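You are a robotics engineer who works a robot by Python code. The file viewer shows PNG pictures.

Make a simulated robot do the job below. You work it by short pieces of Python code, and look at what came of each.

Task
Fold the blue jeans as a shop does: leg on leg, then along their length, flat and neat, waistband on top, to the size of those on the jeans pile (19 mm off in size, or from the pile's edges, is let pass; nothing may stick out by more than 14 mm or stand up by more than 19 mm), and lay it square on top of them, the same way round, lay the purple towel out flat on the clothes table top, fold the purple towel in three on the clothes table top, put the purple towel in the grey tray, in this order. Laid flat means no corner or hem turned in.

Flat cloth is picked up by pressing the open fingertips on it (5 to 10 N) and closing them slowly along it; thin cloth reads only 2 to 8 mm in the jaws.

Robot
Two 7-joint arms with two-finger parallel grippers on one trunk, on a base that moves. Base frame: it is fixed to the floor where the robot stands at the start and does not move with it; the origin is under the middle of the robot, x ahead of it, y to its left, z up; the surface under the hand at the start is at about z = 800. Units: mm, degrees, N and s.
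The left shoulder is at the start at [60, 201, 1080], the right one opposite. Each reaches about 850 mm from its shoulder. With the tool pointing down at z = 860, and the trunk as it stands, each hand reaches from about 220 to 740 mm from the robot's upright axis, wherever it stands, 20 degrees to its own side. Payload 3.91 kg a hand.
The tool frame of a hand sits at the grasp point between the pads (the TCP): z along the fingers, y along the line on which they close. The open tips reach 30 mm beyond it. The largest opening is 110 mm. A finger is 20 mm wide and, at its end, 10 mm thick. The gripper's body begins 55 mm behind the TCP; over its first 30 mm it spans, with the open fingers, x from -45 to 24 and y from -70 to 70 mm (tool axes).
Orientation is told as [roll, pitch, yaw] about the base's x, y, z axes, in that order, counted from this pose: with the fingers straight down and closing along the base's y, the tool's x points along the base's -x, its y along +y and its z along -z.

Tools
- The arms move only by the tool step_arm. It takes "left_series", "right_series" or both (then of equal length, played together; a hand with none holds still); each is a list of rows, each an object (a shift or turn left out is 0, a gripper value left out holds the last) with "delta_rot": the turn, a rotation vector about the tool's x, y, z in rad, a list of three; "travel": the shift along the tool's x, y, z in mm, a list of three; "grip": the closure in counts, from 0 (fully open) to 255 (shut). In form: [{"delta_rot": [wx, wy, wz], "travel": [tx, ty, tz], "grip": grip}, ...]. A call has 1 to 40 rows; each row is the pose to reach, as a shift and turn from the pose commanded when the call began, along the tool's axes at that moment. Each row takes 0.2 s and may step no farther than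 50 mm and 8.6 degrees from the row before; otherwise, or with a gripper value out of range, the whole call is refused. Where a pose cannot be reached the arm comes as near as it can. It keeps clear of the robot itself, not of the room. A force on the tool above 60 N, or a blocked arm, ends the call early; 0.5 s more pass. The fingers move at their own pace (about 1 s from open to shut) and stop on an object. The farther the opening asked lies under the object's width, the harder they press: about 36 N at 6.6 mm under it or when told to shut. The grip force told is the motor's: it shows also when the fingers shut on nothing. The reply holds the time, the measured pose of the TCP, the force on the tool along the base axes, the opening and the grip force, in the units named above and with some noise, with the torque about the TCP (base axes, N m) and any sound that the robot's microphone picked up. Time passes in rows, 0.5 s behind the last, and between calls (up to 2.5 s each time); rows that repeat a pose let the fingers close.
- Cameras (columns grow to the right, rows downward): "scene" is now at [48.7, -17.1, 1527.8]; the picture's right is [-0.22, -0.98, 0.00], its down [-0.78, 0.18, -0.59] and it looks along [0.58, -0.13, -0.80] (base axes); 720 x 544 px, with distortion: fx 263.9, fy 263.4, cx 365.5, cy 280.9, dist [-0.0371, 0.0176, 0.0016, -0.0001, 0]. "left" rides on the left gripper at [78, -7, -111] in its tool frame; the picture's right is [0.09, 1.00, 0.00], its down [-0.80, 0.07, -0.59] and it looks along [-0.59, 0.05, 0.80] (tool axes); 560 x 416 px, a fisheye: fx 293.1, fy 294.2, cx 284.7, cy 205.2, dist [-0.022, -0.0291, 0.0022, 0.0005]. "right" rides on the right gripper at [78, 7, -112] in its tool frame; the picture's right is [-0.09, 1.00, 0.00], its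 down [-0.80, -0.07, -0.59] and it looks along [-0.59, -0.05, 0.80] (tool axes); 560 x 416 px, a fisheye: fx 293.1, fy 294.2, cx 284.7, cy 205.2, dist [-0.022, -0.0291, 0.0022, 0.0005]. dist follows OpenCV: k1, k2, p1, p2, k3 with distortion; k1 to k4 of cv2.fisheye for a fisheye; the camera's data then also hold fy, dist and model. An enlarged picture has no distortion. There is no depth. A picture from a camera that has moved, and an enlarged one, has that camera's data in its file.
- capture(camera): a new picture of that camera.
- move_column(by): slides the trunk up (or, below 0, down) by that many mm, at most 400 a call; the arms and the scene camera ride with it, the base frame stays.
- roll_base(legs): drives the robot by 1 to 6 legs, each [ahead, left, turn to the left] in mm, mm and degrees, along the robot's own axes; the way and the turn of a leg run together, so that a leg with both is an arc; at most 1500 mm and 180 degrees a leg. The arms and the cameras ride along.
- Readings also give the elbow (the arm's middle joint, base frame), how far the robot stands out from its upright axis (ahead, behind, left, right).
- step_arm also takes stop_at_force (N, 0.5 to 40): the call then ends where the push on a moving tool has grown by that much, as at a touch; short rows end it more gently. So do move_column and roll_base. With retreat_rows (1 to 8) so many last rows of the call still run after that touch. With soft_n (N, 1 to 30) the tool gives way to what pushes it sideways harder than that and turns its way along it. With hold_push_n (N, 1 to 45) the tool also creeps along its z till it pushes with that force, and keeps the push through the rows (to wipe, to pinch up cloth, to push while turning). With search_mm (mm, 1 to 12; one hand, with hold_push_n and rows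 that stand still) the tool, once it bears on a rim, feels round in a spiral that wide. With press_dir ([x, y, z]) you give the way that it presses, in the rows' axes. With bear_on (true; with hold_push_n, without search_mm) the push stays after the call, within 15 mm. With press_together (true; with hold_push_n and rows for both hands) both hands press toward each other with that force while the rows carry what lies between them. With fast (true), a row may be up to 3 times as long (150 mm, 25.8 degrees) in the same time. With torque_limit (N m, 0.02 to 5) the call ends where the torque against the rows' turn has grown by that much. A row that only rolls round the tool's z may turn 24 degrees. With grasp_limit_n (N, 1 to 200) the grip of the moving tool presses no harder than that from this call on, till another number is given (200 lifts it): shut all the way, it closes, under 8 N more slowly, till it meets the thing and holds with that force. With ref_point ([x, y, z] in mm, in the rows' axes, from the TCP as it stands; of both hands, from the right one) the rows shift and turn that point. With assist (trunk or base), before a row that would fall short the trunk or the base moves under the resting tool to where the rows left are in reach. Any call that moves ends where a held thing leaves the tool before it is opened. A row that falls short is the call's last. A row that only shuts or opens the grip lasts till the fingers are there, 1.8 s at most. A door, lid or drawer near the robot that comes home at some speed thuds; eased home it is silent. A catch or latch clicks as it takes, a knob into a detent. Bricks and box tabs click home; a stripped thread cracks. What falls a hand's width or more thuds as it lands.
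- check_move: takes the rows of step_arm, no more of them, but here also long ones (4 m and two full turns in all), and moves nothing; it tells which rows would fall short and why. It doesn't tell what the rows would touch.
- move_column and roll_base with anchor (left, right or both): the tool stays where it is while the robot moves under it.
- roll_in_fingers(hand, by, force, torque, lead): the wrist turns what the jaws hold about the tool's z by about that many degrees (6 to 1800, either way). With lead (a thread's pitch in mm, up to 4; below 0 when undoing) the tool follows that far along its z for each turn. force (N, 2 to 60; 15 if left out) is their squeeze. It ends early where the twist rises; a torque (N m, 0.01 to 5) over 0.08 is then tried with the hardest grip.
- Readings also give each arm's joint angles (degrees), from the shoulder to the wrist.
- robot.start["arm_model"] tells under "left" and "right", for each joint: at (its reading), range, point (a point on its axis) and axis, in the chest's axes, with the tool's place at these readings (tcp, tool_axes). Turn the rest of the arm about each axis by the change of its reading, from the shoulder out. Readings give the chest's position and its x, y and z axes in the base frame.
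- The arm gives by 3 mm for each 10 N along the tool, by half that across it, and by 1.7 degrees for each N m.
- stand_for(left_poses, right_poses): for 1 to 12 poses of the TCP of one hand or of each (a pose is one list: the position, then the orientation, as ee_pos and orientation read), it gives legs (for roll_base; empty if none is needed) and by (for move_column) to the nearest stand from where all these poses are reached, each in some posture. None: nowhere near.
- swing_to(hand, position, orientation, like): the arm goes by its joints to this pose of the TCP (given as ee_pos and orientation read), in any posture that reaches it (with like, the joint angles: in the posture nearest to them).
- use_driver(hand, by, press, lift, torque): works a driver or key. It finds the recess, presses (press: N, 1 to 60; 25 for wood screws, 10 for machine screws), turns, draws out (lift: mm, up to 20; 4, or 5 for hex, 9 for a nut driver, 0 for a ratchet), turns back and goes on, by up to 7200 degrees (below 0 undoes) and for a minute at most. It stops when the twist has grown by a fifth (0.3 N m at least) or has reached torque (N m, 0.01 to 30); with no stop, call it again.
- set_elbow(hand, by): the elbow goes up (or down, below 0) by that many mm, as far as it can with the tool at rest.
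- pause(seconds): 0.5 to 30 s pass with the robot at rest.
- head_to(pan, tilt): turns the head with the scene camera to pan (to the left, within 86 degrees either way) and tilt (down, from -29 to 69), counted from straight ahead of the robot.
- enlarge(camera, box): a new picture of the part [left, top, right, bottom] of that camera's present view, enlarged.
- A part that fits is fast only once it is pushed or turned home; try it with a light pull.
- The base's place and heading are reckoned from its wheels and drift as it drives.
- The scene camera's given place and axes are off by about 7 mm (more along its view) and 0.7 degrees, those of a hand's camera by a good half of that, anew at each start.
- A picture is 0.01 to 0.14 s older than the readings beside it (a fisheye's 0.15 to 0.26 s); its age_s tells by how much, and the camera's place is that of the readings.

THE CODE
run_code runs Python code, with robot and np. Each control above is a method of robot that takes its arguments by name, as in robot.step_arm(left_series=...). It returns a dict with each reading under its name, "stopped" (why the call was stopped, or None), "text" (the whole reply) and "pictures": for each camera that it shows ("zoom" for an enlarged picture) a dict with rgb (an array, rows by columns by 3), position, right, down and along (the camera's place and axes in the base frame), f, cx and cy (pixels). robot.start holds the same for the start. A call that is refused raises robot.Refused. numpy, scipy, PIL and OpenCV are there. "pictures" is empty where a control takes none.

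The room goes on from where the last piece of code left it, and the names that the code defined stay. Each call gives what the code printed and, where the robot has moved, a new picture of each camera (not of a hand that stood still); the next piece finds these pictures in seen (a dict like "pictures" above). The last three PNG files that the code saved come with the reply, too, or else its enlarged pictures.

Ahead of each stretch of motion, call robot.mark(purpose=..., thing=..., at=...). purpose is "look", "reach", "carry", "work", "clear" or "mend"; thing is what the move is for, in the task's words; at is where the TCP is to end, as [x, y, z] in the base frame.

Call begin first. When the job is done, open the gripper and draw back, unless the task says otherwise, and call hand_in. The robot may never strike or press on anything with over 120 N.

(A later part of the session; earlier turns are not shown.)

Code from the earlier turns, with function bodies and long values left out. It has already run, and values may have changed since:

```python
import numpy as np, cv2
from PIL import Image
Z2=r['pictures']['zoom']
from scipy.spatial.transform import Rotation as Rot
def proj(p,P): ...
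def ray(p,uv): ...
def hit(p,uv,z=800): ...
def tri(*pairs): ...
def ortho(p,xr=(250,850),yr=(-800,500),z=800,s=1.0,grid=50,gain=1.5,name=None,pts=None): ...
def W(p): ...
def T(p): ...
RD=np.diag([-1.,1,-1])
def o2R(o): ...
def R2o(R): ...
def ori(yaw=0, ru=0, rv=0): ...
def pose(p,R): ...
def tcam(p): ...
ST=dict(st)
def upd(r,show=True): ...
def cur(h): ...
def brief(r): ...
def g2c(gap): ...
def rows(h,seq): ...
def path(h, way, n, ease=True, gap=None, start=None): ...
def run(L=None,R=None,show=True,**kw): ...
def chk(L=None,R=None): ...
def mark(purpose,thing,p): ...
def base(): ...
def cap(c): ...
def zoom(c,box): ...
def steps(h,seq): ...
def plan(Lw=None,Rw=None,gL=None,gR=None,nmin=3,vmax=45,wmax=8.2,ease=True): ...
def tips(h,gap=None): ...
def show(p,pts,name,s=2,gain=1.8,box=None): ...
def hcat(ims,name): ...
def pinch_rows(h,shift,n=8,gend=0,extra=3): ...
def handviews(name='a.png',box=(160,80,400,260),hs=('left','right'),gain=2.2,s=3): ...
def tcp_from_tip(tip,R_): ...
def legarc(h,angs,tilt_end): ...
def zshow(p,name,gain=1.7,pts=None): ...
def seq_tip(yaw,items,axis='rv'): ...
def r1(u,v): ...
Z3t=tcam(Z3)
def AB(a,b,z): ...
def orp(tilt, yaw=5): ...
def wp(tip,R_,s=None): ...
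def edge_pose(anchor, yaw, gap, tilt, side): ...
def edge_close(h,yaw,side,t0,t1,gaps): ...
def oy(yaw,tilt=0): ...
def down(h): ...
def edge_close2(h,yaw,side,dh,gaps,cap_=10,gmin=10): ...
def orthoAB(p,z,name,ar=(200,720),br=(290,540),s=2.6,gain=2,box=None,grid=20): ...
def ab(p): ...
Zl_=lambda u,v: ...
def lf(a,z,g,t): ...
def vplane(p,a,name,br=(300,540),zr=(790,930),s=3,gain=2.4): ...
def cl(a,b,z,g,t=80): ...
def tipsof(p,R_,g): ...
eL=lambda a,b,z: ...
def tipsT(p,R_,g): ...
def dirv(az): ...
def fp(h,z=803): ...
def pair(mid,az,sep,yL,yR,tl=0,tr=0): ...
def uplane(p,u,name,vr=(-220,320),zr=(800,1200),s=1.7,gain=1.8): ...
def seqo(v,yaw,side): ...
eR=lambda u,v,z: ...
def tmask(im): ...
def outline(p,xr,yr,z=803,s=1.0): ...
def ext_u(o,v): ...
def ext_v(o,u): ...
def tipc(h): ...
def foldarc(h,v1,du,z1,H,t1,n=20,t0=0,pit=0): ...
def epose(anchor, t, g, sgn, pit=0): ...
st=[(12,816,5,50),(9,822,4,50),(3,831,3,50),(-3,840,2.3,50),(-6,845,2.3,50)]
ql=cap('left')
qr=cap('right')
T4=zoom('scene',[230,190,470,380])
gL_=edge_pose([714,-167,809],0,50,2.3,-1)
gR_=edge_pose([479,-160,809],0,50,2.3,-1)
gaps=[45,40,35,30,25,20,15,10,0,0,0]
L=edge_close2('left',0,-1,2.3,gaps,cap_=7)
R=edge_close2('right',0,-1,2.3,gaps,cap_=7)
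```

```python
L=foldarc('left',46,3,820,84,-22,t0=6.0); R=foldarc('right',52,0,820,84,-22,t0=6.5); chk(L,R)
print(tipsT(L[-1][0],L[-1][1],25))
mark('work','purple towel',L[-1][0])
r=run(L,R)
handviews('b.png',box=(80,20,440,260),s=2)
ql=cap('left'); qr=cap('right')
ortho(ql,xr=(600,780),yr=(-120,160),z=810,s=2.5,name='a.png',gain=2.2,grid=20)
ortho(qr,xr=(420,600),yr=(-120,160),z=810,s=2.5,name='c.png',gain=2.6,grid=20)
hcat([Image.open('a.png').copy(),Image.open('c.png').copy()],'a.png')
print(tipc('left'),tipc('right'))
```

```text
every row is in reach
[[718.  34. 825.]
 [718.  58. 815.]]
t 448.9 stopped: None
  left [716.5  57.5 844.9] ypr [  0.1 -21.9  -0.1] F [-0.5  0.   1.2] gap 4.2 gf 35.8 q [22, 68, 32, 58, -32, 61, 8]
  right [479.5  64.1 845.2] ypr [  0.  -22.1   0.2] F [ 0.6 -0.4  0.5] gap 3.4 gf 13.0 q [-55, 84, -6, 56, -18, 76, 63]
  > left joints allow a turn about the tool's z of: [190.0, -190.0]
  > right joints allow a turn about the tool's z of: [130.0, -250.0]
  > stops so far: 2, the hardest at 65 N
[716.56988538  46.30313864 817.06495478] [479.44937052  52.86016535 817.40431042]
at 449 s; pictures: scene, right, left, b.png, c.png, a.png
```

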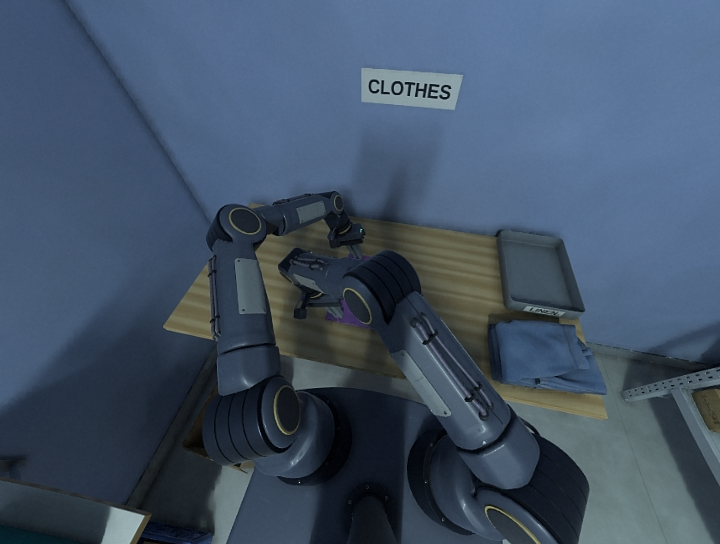

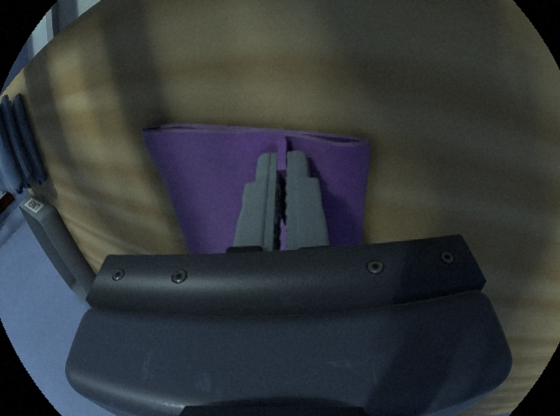

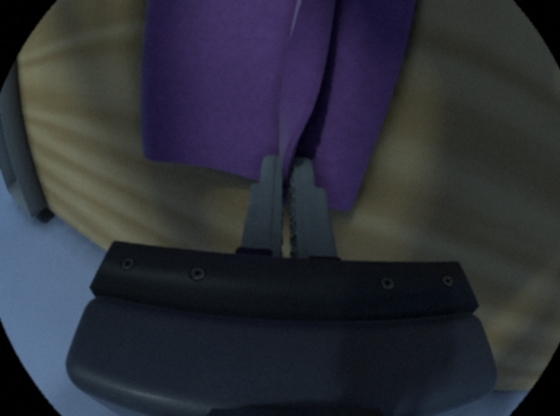

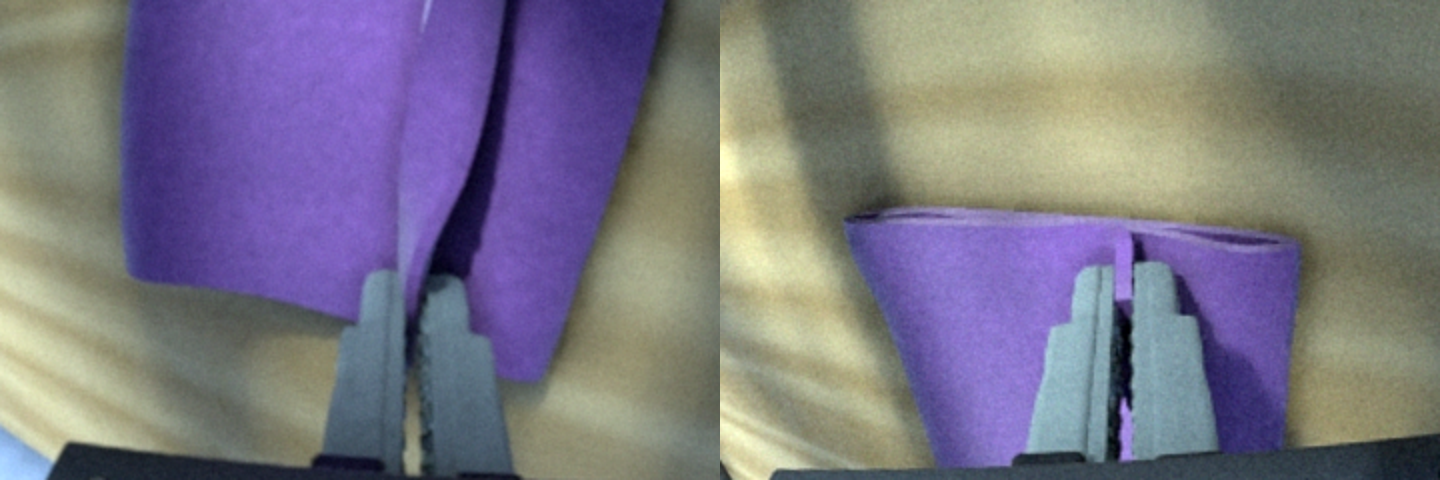

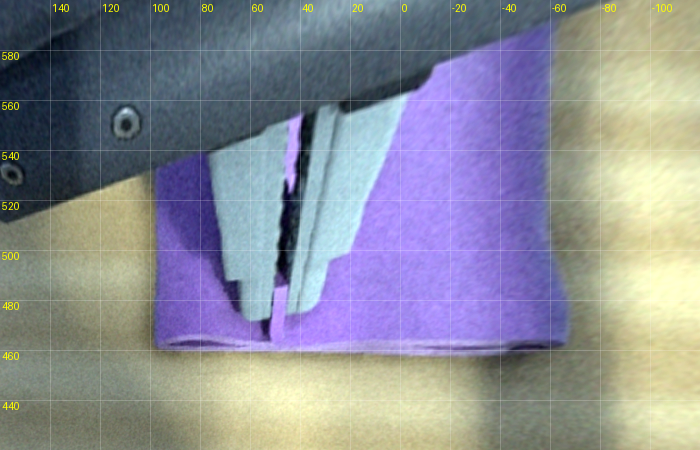

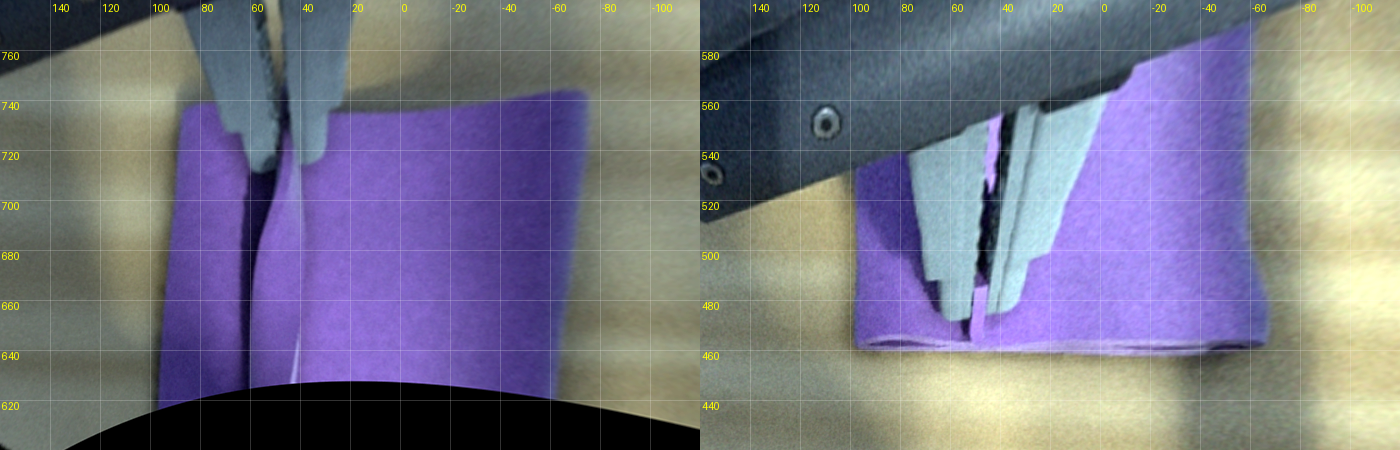

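```python
st=[(3,824,-20,0),(4,825,-15,11),(4,826,-10,22),(5,827,-6,34),(7,830,-3,46),(11,837,-1,56),(16,848,0,60),(20,858,0,60),(22,862,0,60)]
L=[epose([717,44+v,z],t,g,-1) for v,z,t,g in st]; R=[epose([479.5,51+v,z],t,g,-1) for v,z,t,g in st]
chk(L,R)
mark('clear','purple towel',L[-1][0])
r=run(L,R)
handviews('b.png',box=(80,20,440,260),s=2)
ql=cap('left'); qr=cap('right')
ortho(ql,xr=(600,780),yr=(-120,160),z=812,s=2.5,name='a.png',gain=2.2,grid=20)
ortho(qr,xr=(420,600),yr=(-120,160),z=812,s=2.5,name='c.png',gain=2.6,grid=20)
hcat([Image.open('a.png').copy(),Image.open('c.png').copy()],'a.png')
TT=zoom('scene',[480,215,620,335]); zshow(TT,'c.png',2)
```

```text
every row is in reach
t 451.8 stopped: None
  left [716.8  96.4 892. ] ypr [ 0.1 -0.2  0.1] F [-0.1 -0.7  0.4] gap 60.5 gf 0.0 q [12, 61, 22, 59, -42, 68, 18]
  right [479.9 101.6 891.9] ypr [ 0.2 -0.1  0.2] F [ 0.2 -0.2  0.3] gap 59.4 gf 0.1 q [-52, 72, 0, 67, -14, 58, 60]
  > left joints allow a turn about the tool's z of: [200.0, -170.0]
  > right joints allow a turn about the tool's z of: [140.0, -250.0]
  > stops so far: 2, the hardest at 65 N
at 452 s; pictures: scene, right, left, b.png, a.png, c.png
```

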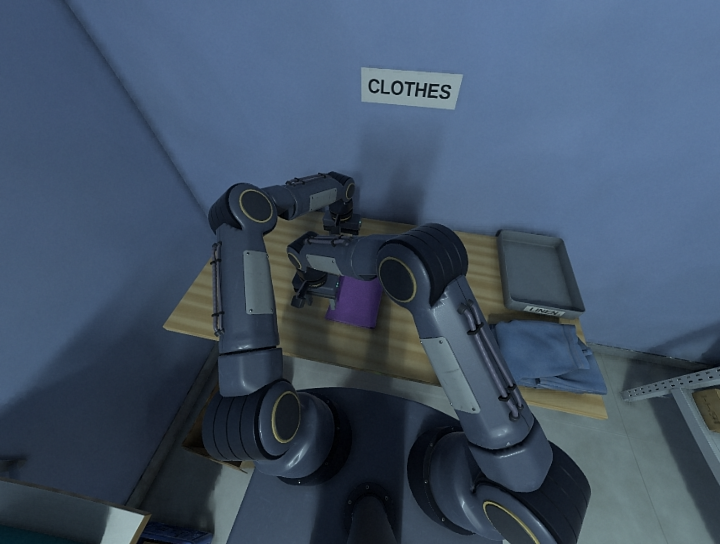

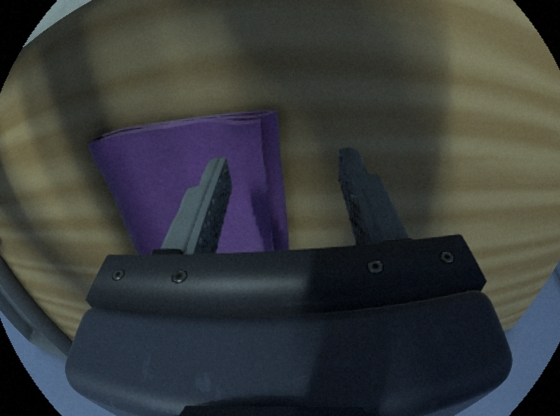

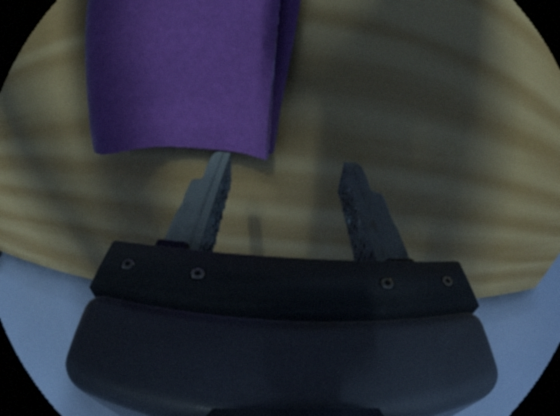

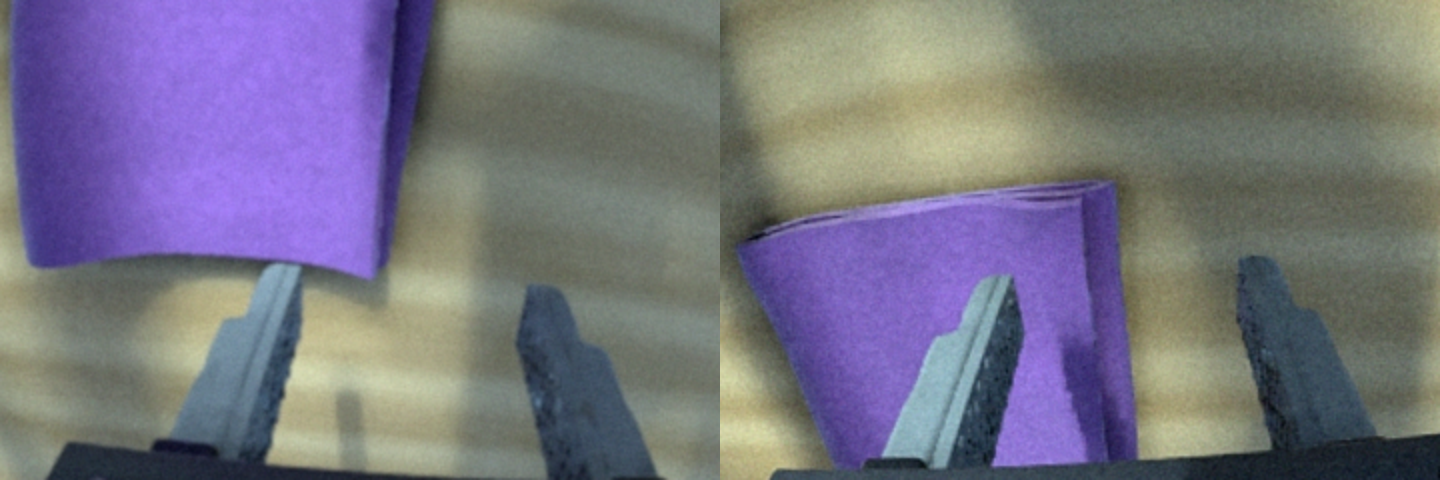

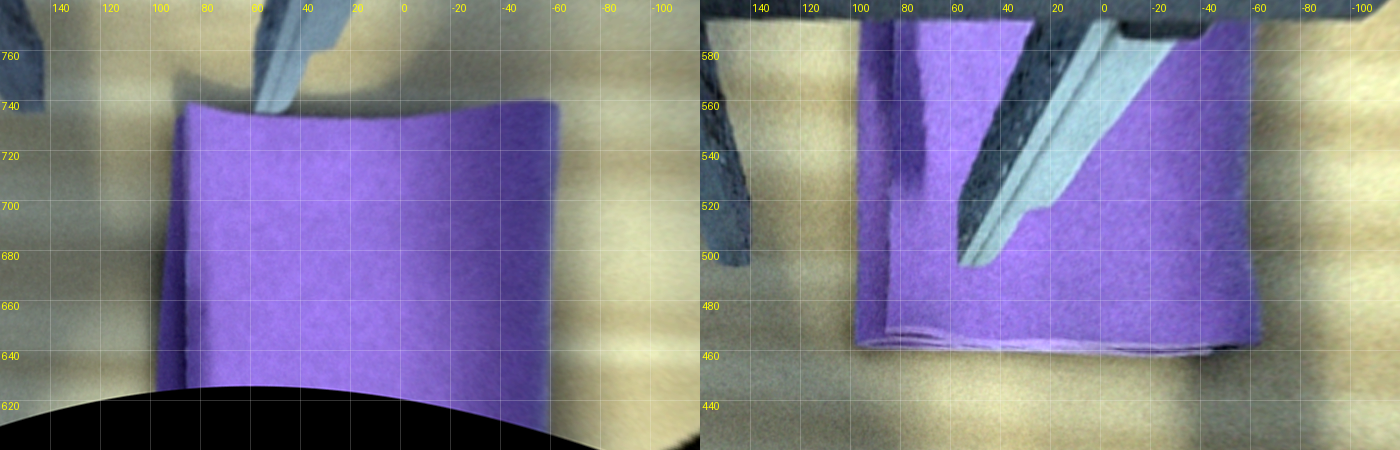

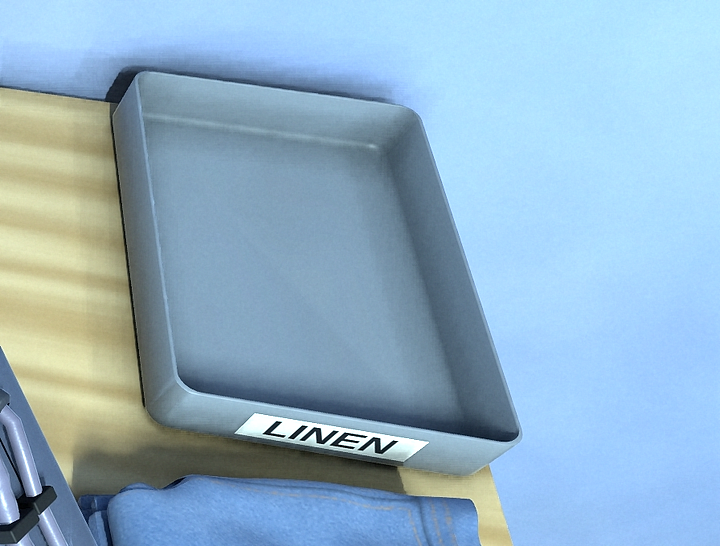

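```python
ortho(TT,xr=(560,960),yr=(-730,-400),z=848,s=2,name='a.png',gain=2,grid=20)
ortho(TT,xr=(560,960),yr=(-730,-400),z=801,s=2,name='b.png',gain=2,grid=20)
hcat([Image.open('a.png').copy(),Image.open('b.png').copy()],'a.png')
print(TT['position'])
for name,q in [('Z2',Z2),('Z3t',Z3t)]: print(name,q['position'])
S0t=tcam(robot.start['pictures']['scene'])
```

```text
[ 137.35075264 -107.48218805 1524.7       ]
Z2 [  48.7  -17.1 1527.8]
Z3t [  50.92952141   -8.38354632 1527.8       ]
at 452 s; pictures: b.png, a.png
```

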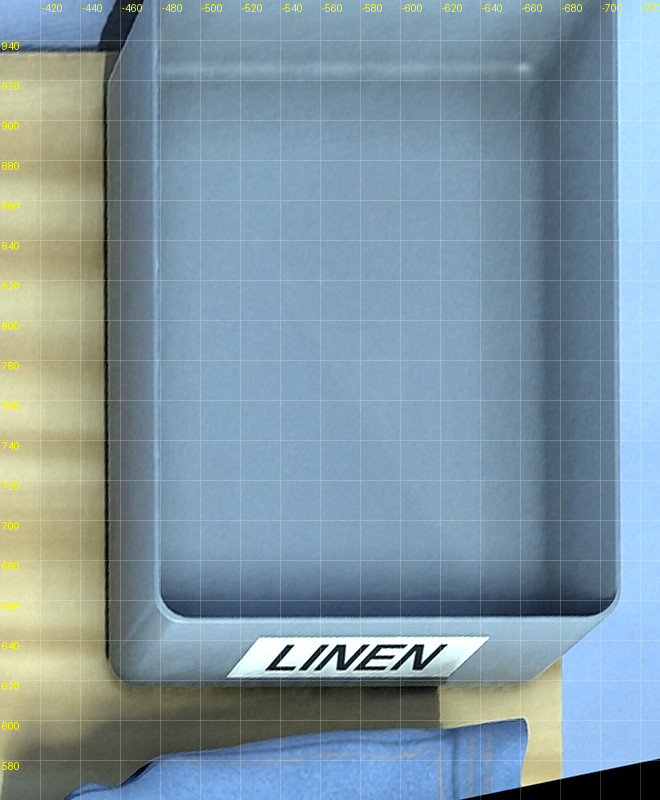

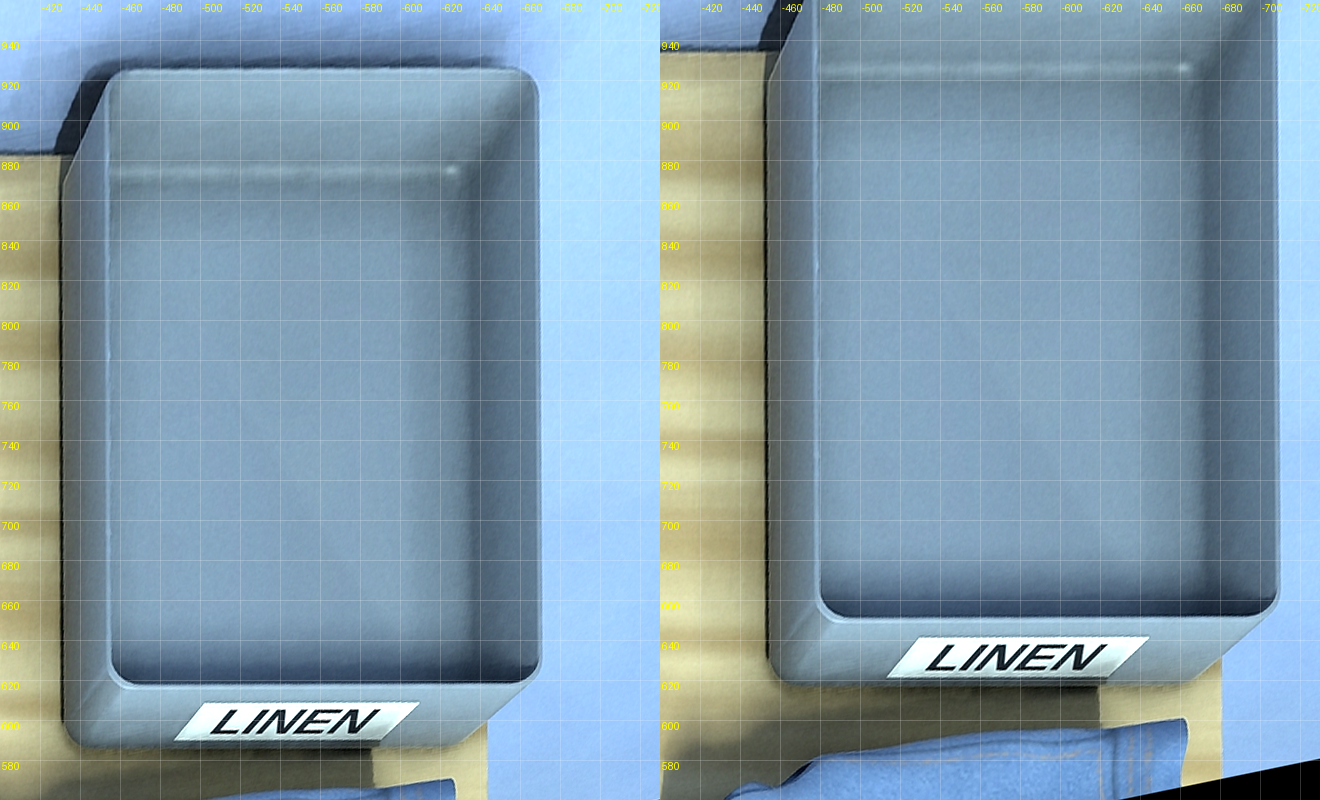

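```python
gR_=edge_pose([516,19,822],90,72,5.6,1); print(tipsT(*gR_,72))
Rw=[wp([478,60,885],oy(45,0),0.45),(gR_[0]+[0,0,22],gR_[1],0.85),gR_+(1.0,)]
Lw=[wp([660,190,930],oy(-10,0),0.45),wp([520,270,980],oy(-20,0),1.0)]
L,R=plan(Lw,Rw,gL=80,gR=72,nmin=18); print(len(L)); chk(L,R)
mark('reach','purple towel',gR_[0])
r=run(L,R)
qr=cap('right'); ortho(qr,xr=(420,600),yr=(-80,120),z=810,s=3.5,name='a.png',gain=2.6,grid=10,pts=fp('right',810))
T4=zoom('scene',[270,220,450,360]); zshow(T4,'b.png',1.8)
```

```text
[[516.  19. 822.]
 [444.  19. 815.]]
24
every row is in reach
t 457.1 stopped: None
  left [ 519.5  269.6 1010.2] ypr [-19.8   0.5  -0.2] F [ 0.  -0.6  0.4] gap 79.5 gf 0.1 q [43, 20, 29, 96, -33, 64, -21]
  right [476.9  19.7 848.4] ypr [89.5 -0.2 -5.7] F [ 0.2 -0.2  0.4] gap 72.5 gf 0.1 q [-38, 67, 12, 89, -44, 44, -10]
  > left joints allow a turn about the tool's z of: [170.0, -200.0]
  > right joints allow a turn about the tool's z of: [250.0, -170.0]
  > stops so far: 2, the hardest at 65 N
at 457 s; pictures: scene, right, left, a.png, b.png
```

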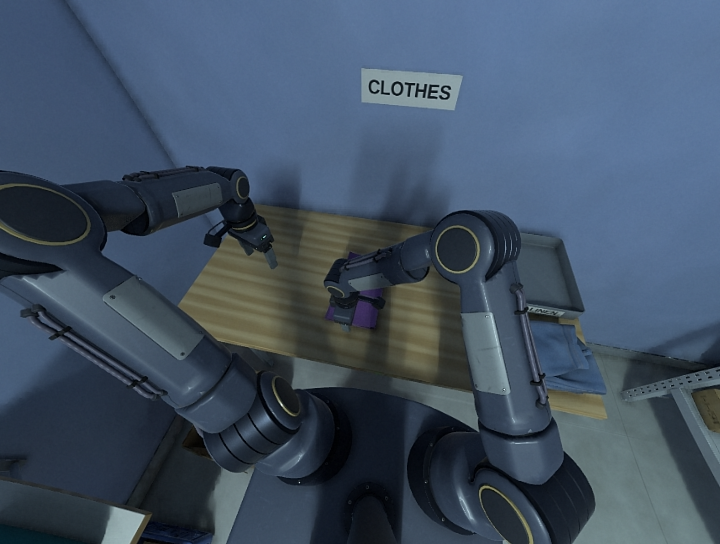

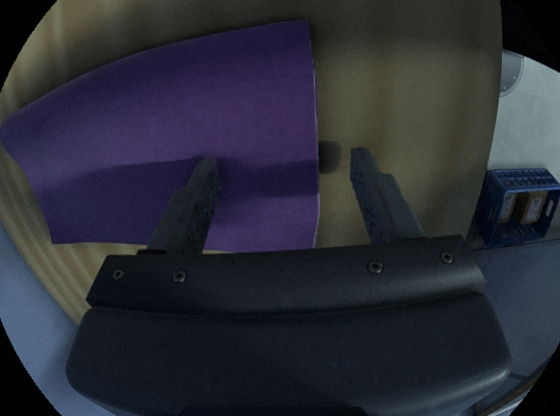

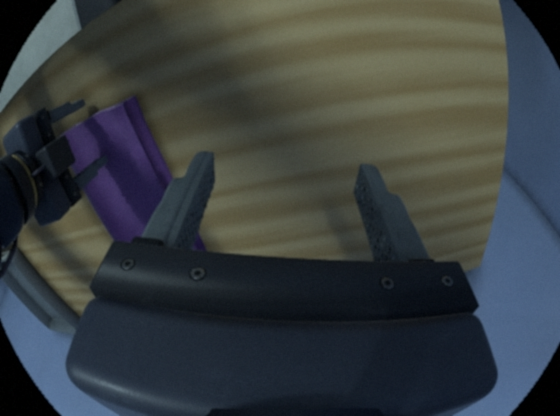

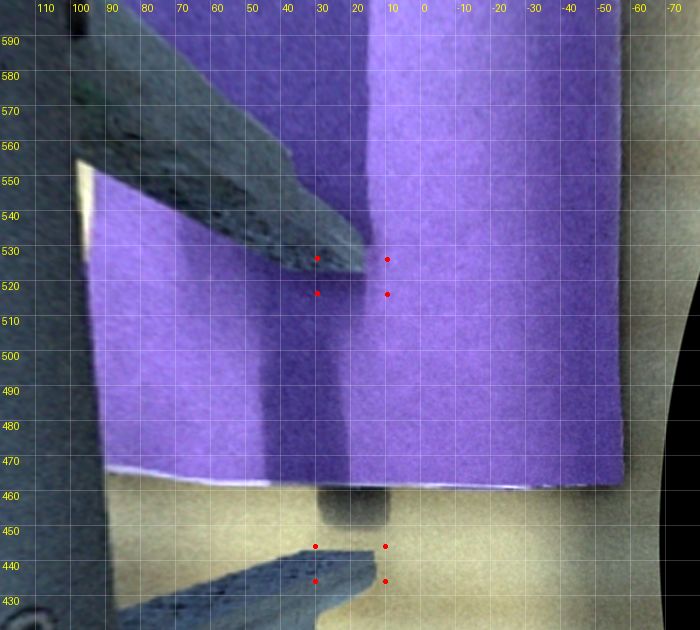

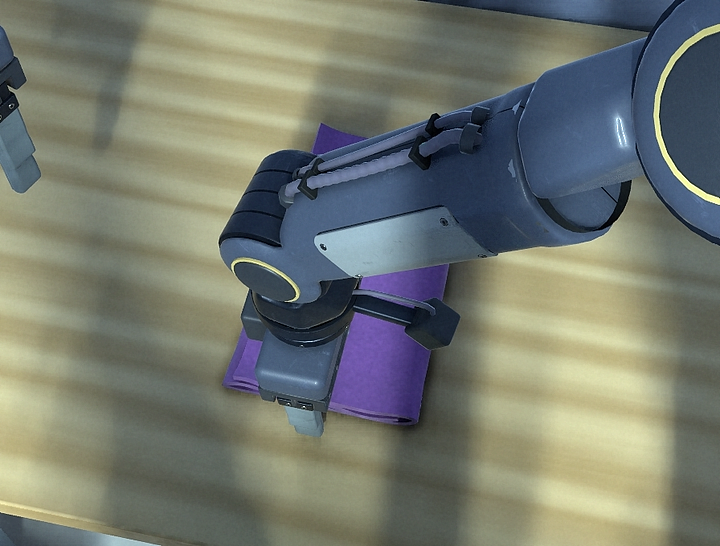

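```python
gR_=edge_pose([516,19,815],90,72,6.3,1)
mark('work','purple towel',gR_[0])
r=run(R=[gR_+(None,)]*7,hold_push_n=8)
print(tipsT(*cur('right'),72))
gaps=[66,60,55,50,45,40,35,30,25,20,15,0,0,0]
R=edge_close2('right',90,1,9,gaps,cap_=16,gmin=18)
r=run(R=R,hold_push_n=8)
q=zoom('right',[170,40,420,260]); zshow(q,'a.png',2.4)
T4=zoom('scene',[300,260,420,350]); zshow(T4,'b.png',1.8)
print(tipsT(*cur('right'),ST['right_finger_gap']))
```

```text
t 458.6 stopped: None
  left [ 519.5  269.3 1010.2] ypr [-19.8   0.5  -0.1] F [ 0.  -0.7  0.4] gap 79.5 gf 0.1 q [43, 20, 29, 96, -33, 64, -21]
  right [477.1  18.7 835. ] ypr [90.3  0.1 -6.4] F [-1.7 -1.   7.7] gap 72.5 gf 0.1 q [-38, 68, 11, 90, -46, 42, -9]
  > right joints allow a turn about the tool's z of: [250.0, -170.0]
  > stops so far: 2, the hardest at 65 N
[[516.  19. 809.]
 [445.  19. 801.]]
t 461.8 stopped: None
  left [ 519.6  269.2 1010.2] ypr [-19.8   0.5  -0.1] F [-0.2 -0.7  0.4] gap 79.5 gf 0.1 q [43, 20, 29, 96, -33, 64, -21]
  right [500.8  19.1 837.4] ypr [ 89.9   0.3 -16.1] F [ 0.8 -0.6  9.4] gap 11.2 gf 36.7 q [-44, 68, 3, 91, -53, 36, 0]
  > right joints allow a turn about the tool's z of: [250.0, -180.0]
  > stops so far: 2, the hardest at 65 N
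[[514.  19. 810.]
 [504.  19. 807.]]
at 462 s; pictures: scene, right, a.png, b.png
```

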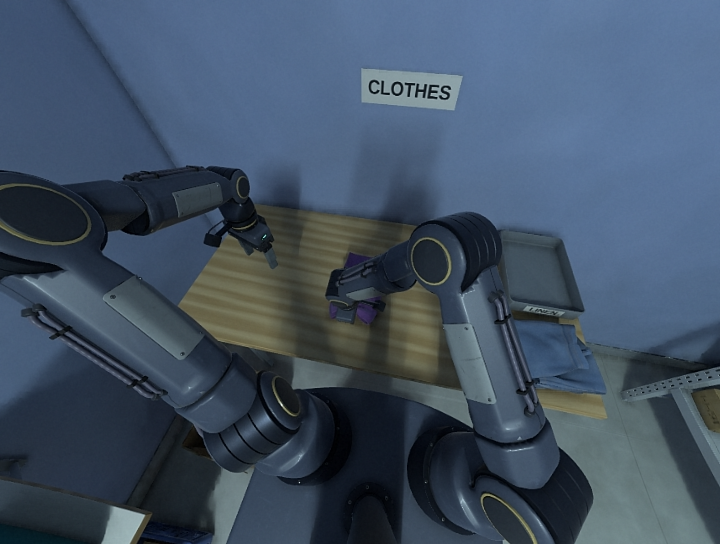

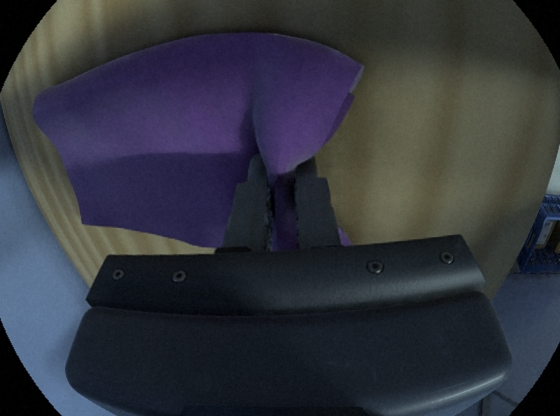

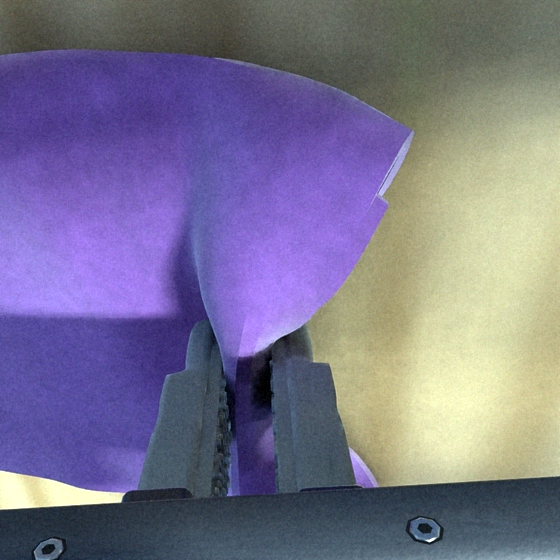

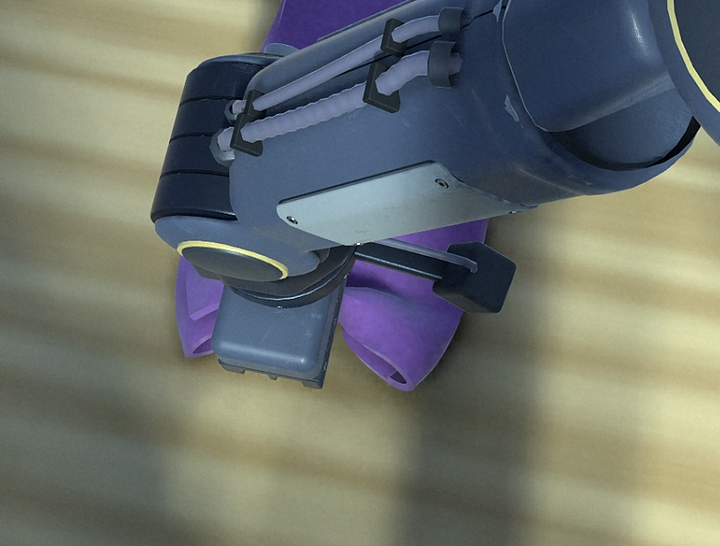

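```python
Rw=[wp([512,19,850],oy(90,-22),0.45),wp([530,19,905],oy(90,-30),1.0)]
L,R=plan(Rw=Rw,gR=0,nmin=8); chk(R=R)
mark('carry','purple towel',R[-1][0])
r=run(R=R)
q=zoom('right',[60,10,480,280]); zshow(q,'a.png',2.4)
q=zoom('left',[20,60,220,260]); zshow(q,'b.png',2.4)
T4=zoom('scene',[290,230,430,350]); zshow(T4,'c.png',1.8)
```

```text
every row is in reach
t 463.8 stopped: None
  left [ 519.7  269.2 1010.3] ypr [-19.8   0.5  -0.1] F [-0.1 -0.9  0.2] gap 79.5 gf 0.0 q [43, 20, 29, 96, -33, 64, -21]
  right [514.3  18.8 926.8] ypr [ 90.1  -0.2 -29.8] F [ 0.3 -0.2 -0.1] gap 10.4 gf 32.9 q [-55, 57, -4, 96, -58, 38, 8]
  > right joints allow a turn about the tool's z of: [240.0, -190.0]
  > stops so far: 2, the hardest at 65 N
at 464 s; pictures: scene, right, a.png, b.png, c.png
```

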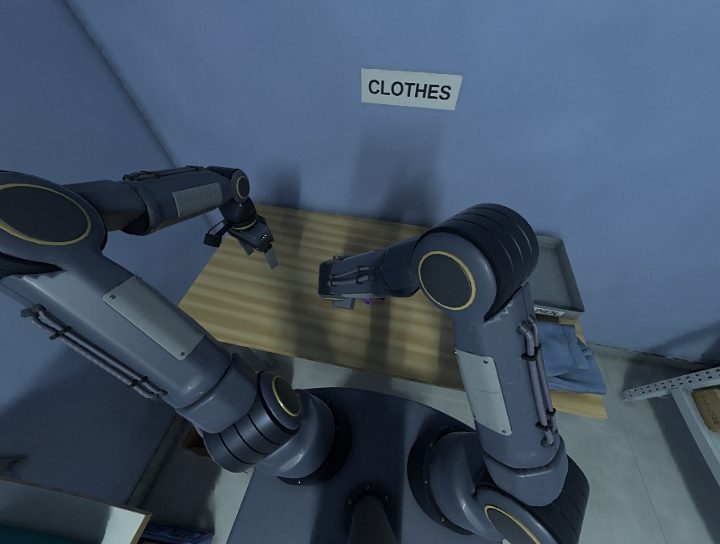

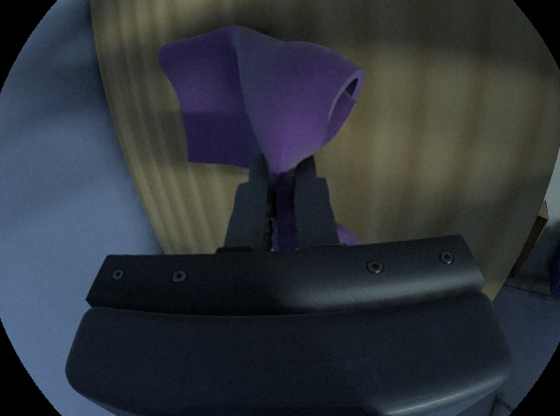

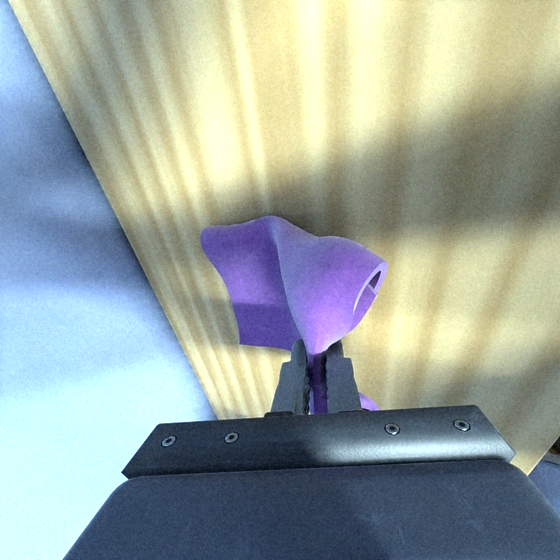

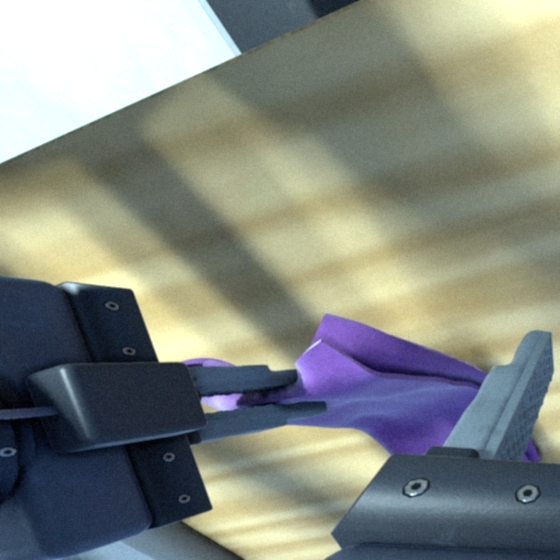

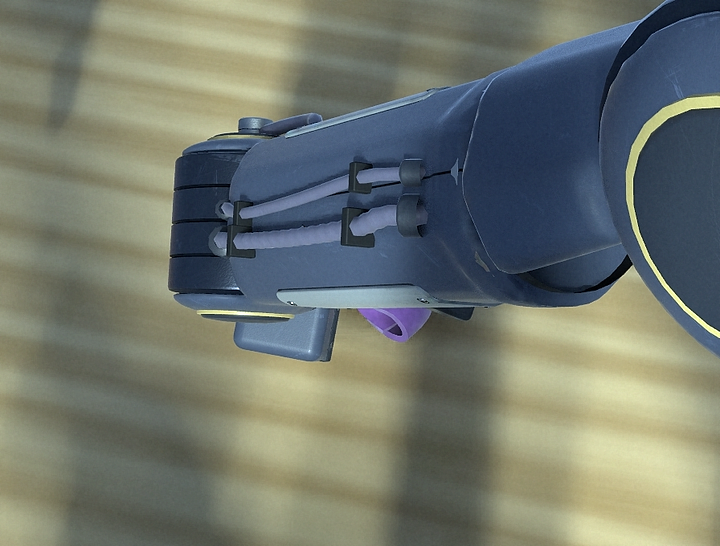

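```python
def pose6(w):
    p,R_=w[:2]; e=Rot.from_matrix(R_@RD.T).as_euler('xyz',degrees=True); return [float(a) for a in W(p)]+[float(a) for a in e]
print(pose6(cur('right')),ST['right_ee_pos'],ST['right_orientation'])
dv=-551-(-122-201+60)   # base shift that puts the tray 60 left of the right shoulder
print(dv)
vv=-551-dv
Rw=[wp([590,0,1010],oy(90,-42),0.2),wp([660,-80,1090],oy(90,-55),0.38),wp([760,vv+60,1095],oy(90,-62),0.52),wp([885,vv,1060],oy(90,-68),0.66),wp([790,vv,930],oy(90,-42),0.84),wp([694,vv,818],oy(90,-16),1.0)]
R=path('right',Rw,40,ease=False,gap=0); print(steps('right',R)); chk(R=R)
```

```text
[509.8, -70.8, 926.8, -29.800000000000004, 0.19999999999998755, 79.99999999999999] [509.8, -70.8, 926.8] [-29.8, 0.2, 80.0]
-288
[np.float64(32.871409630431515), np.float64(4.062500000000009)]
every row is in reach
at 464 s; pictures: scene
```

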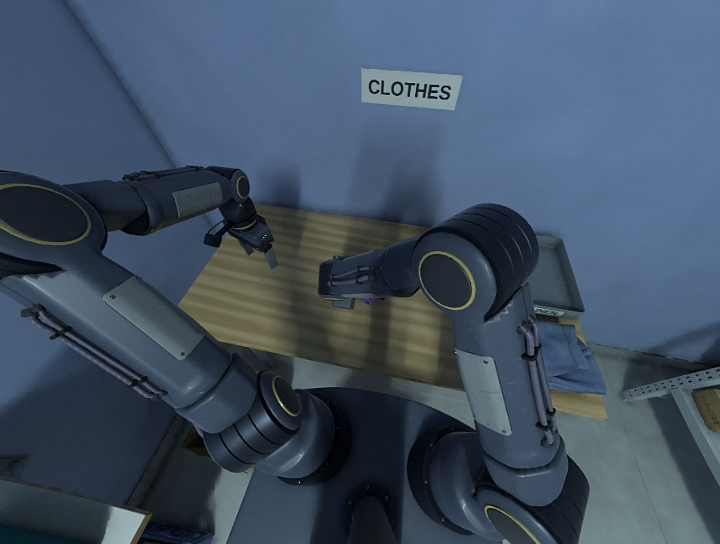

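```python
Rw=[wp([575,12,1000],oy(90,-41),0.33),wp([635,-30,1080],oy(90,-52),0.6),wp([750,-263,1115],oy(90,-60),1.0)]
L,R=plan(Rw=Rw,gR=0,nmin=22); chk(R=R)
mark('carry','purple towel',R[-1][0])
r=run(R=R)
q=zoom('right',[60,0,480,280]); zshow(q,'a.png',2.4)
S=cap('scene'); c=proj(S,np.array([[760,-263,990.]]))[0]
T4=zoom('scene',[c[0]-90,c[1]-70,c[0]+90,c[1]+70]); zshow(T4,'b.png',1.8)
```

```text
every row is in reach
t 469.8 stopped: None
  left [ 519.8  269.1 1010.3] ypr [-19.8   0.5  -0.1] F [-0.2 -0.8  0.2] gap 79.5 gf 0.1 q [43, 20, 29, 96, -33, 64, -21]
  right [ 724.  -262.6 1129.9] ypr [ 89.9  -0.1 -59.8] F [ 0.3 -0.4  0.1] gap 10.1 gf 32.6 q [-36, 30, -28, 97, -93, 13, 4]
  > right joints allow a turn about the tool's z of: [170.0, -170.0]
  > stops so far: 2, the hardest at 65 N
at 471 s; pictures: scene, right, a.png, b.png
```

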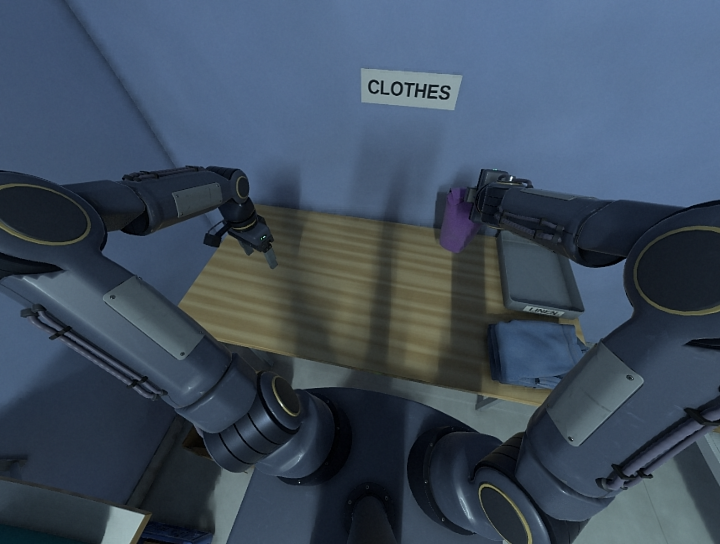

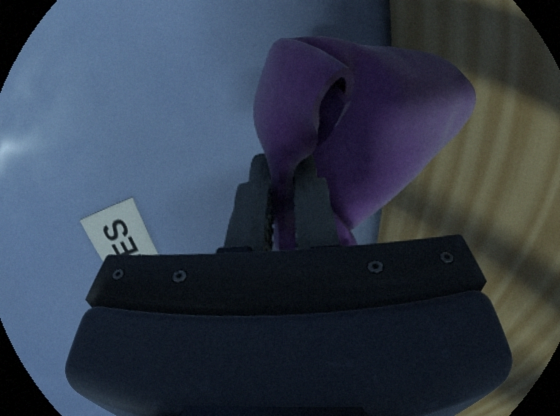

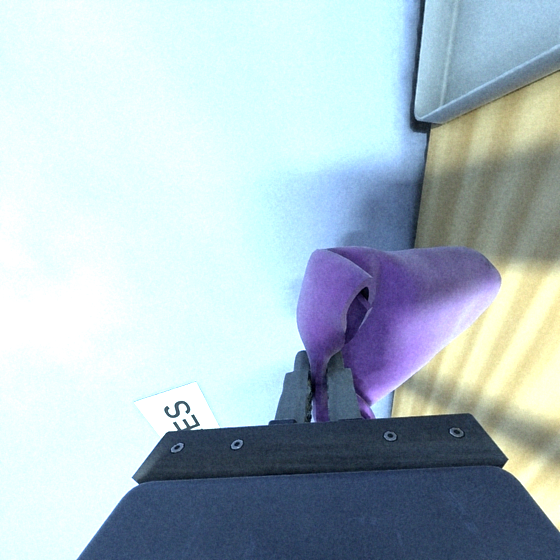

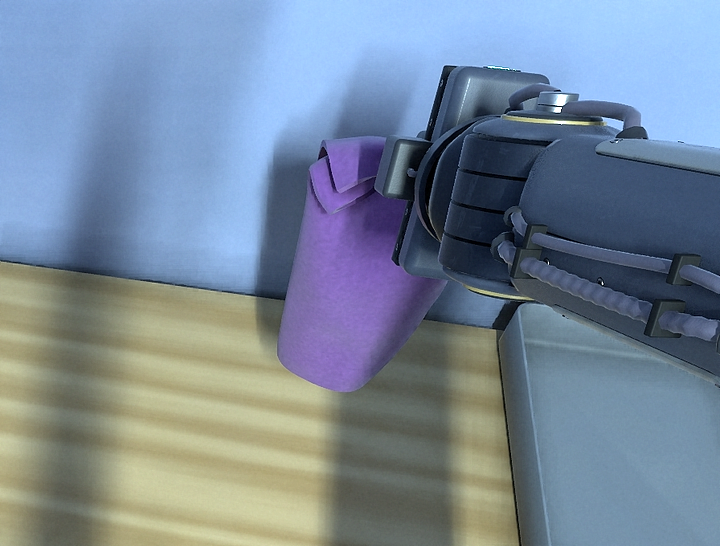

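```python
for z in(880,900,920):
    print(z,np.round(hit(T4,np.array([[279,358],[300,378],[345,391],[365,385]]),z)[:,:2]).tolist())
qr=cap('right')
for z in(880,900,920):
    print(z,np.round(hit(qr,np.array([[475,97],[460,68],[440,54],[462,125]]),z)[:,:2]).tolist())
print(qr['position'],tipc('right'))
ql=cap('left'); print(proj(ql,np.array([[760,-263,950.]])))
zshow(ql,'a.png',2)
```

```text
880 [[774.0, -228.0], [754.0, -247.0], [747.0, -285.0], [758.0, -301.0]]
900 [[754.0, -224.0], [735.0, -242.0], [728.0, -279.0], [738.0, -295.0]]
920 [[735.0, -221.0], [716.0, -238.0], [709.0, -274.0], [719.0, -289.0]]
880 [[751.0, -271.0], [774.0, -298.0], [801.0, -308.0], [763.0, -234.0]]
900 [[743.0, -276.0], [764.0, -301.0], [790.0, -310.0], [754.0, -241.0]]
920 [[734.0, -281.0], [754.0, -304.0], [778.0, -313.0], [745.0, -248.0]]
[ 623.7839394  -340.96101969 1179.6       ] [ 749.92189361 -262.61407901 1114.8094016 ]
[[ 59.43737074 334.13304407]]
at 472 s; pictures: a.png
```

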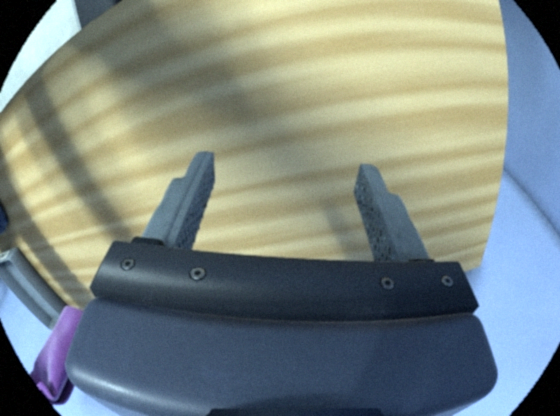

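```python
q=zoom('left',[10,290,130,410]); zshow(q,'a.png',2.6)
q2=zoom('right',[240,20,500,260]); zshow(q2,'b.png',2.8)
```

```text
at 472 s; pictures: a.png, b.png
```

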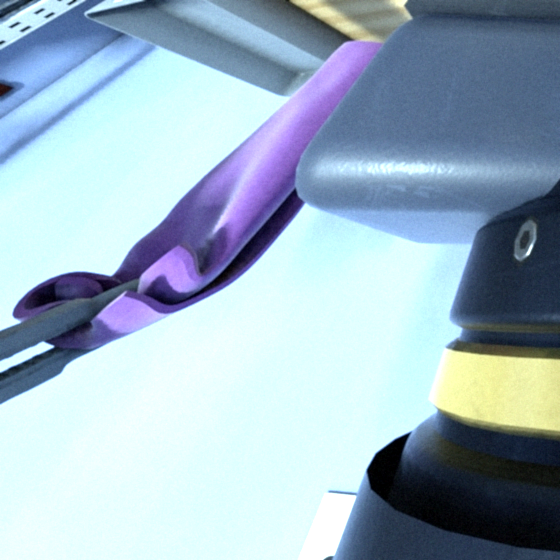

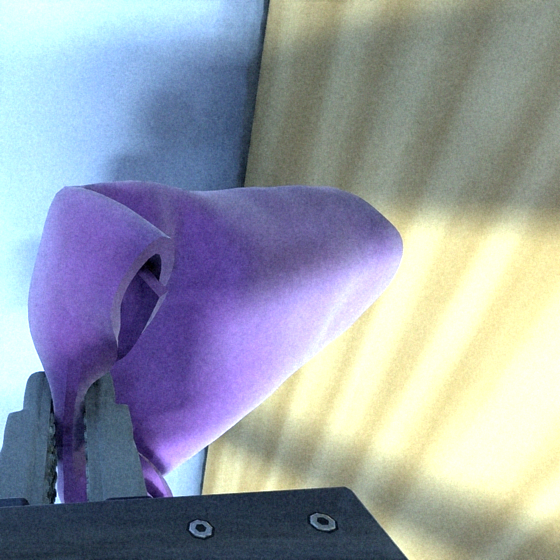

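```python
mark('carry','purple towel',[724,-551,1130])
r=upd(robot.roll_base(legs=[[3,-285,0.5]])); print(base(),tipc('right'))
S=cap('scene'); c=proj(S,np.array([[770,-551,900.]]))[0]
T5=zoom('scene',[c[0]-100,c[1]-80,c[0]+100,c[1]+70]); zshow(T5,'a.png',1.8)
qr=cap('right')
ortho(qr,xr=(560,980),yr=(-730,-400),z=848,s=1.8,name='b.png',gain=2,grid=20)
ortho(T5,xr=(560,980),yr=(-730,-400),z=848,s=1.8,name='c.png',gain=2,grid=20)
hcat([Image.open('b.png').copy(),Image.open('c.png').copy()],'b.png')
```

```text
t 473.8 stopped: None
  left [ 516.3   -4.8 1009.8] ypr [-18.9   0.5  -0.1] F [ 0.  -0.6  0.2] gap 79.5 gf 0.1 q [43, 20, 29, 96, -33, 64, -21]
  right [ 728.1 -533.7 1129.7] ypr [ 90.4   0.7 -59.8] F [0.3 0.1 0.1] gap 10.1 gf 32.5 q [-36, 30, -28, 97, -93, 13, 4]
  > stops so far: 2, the hardest at 65 N
(array([  92.1, -406.4]), 0.5) [ 754.0582895  -533.30671801 1114.6094016 ]
at 475 s; pictures: scene, right, left, a.png, c.png, b.png
```

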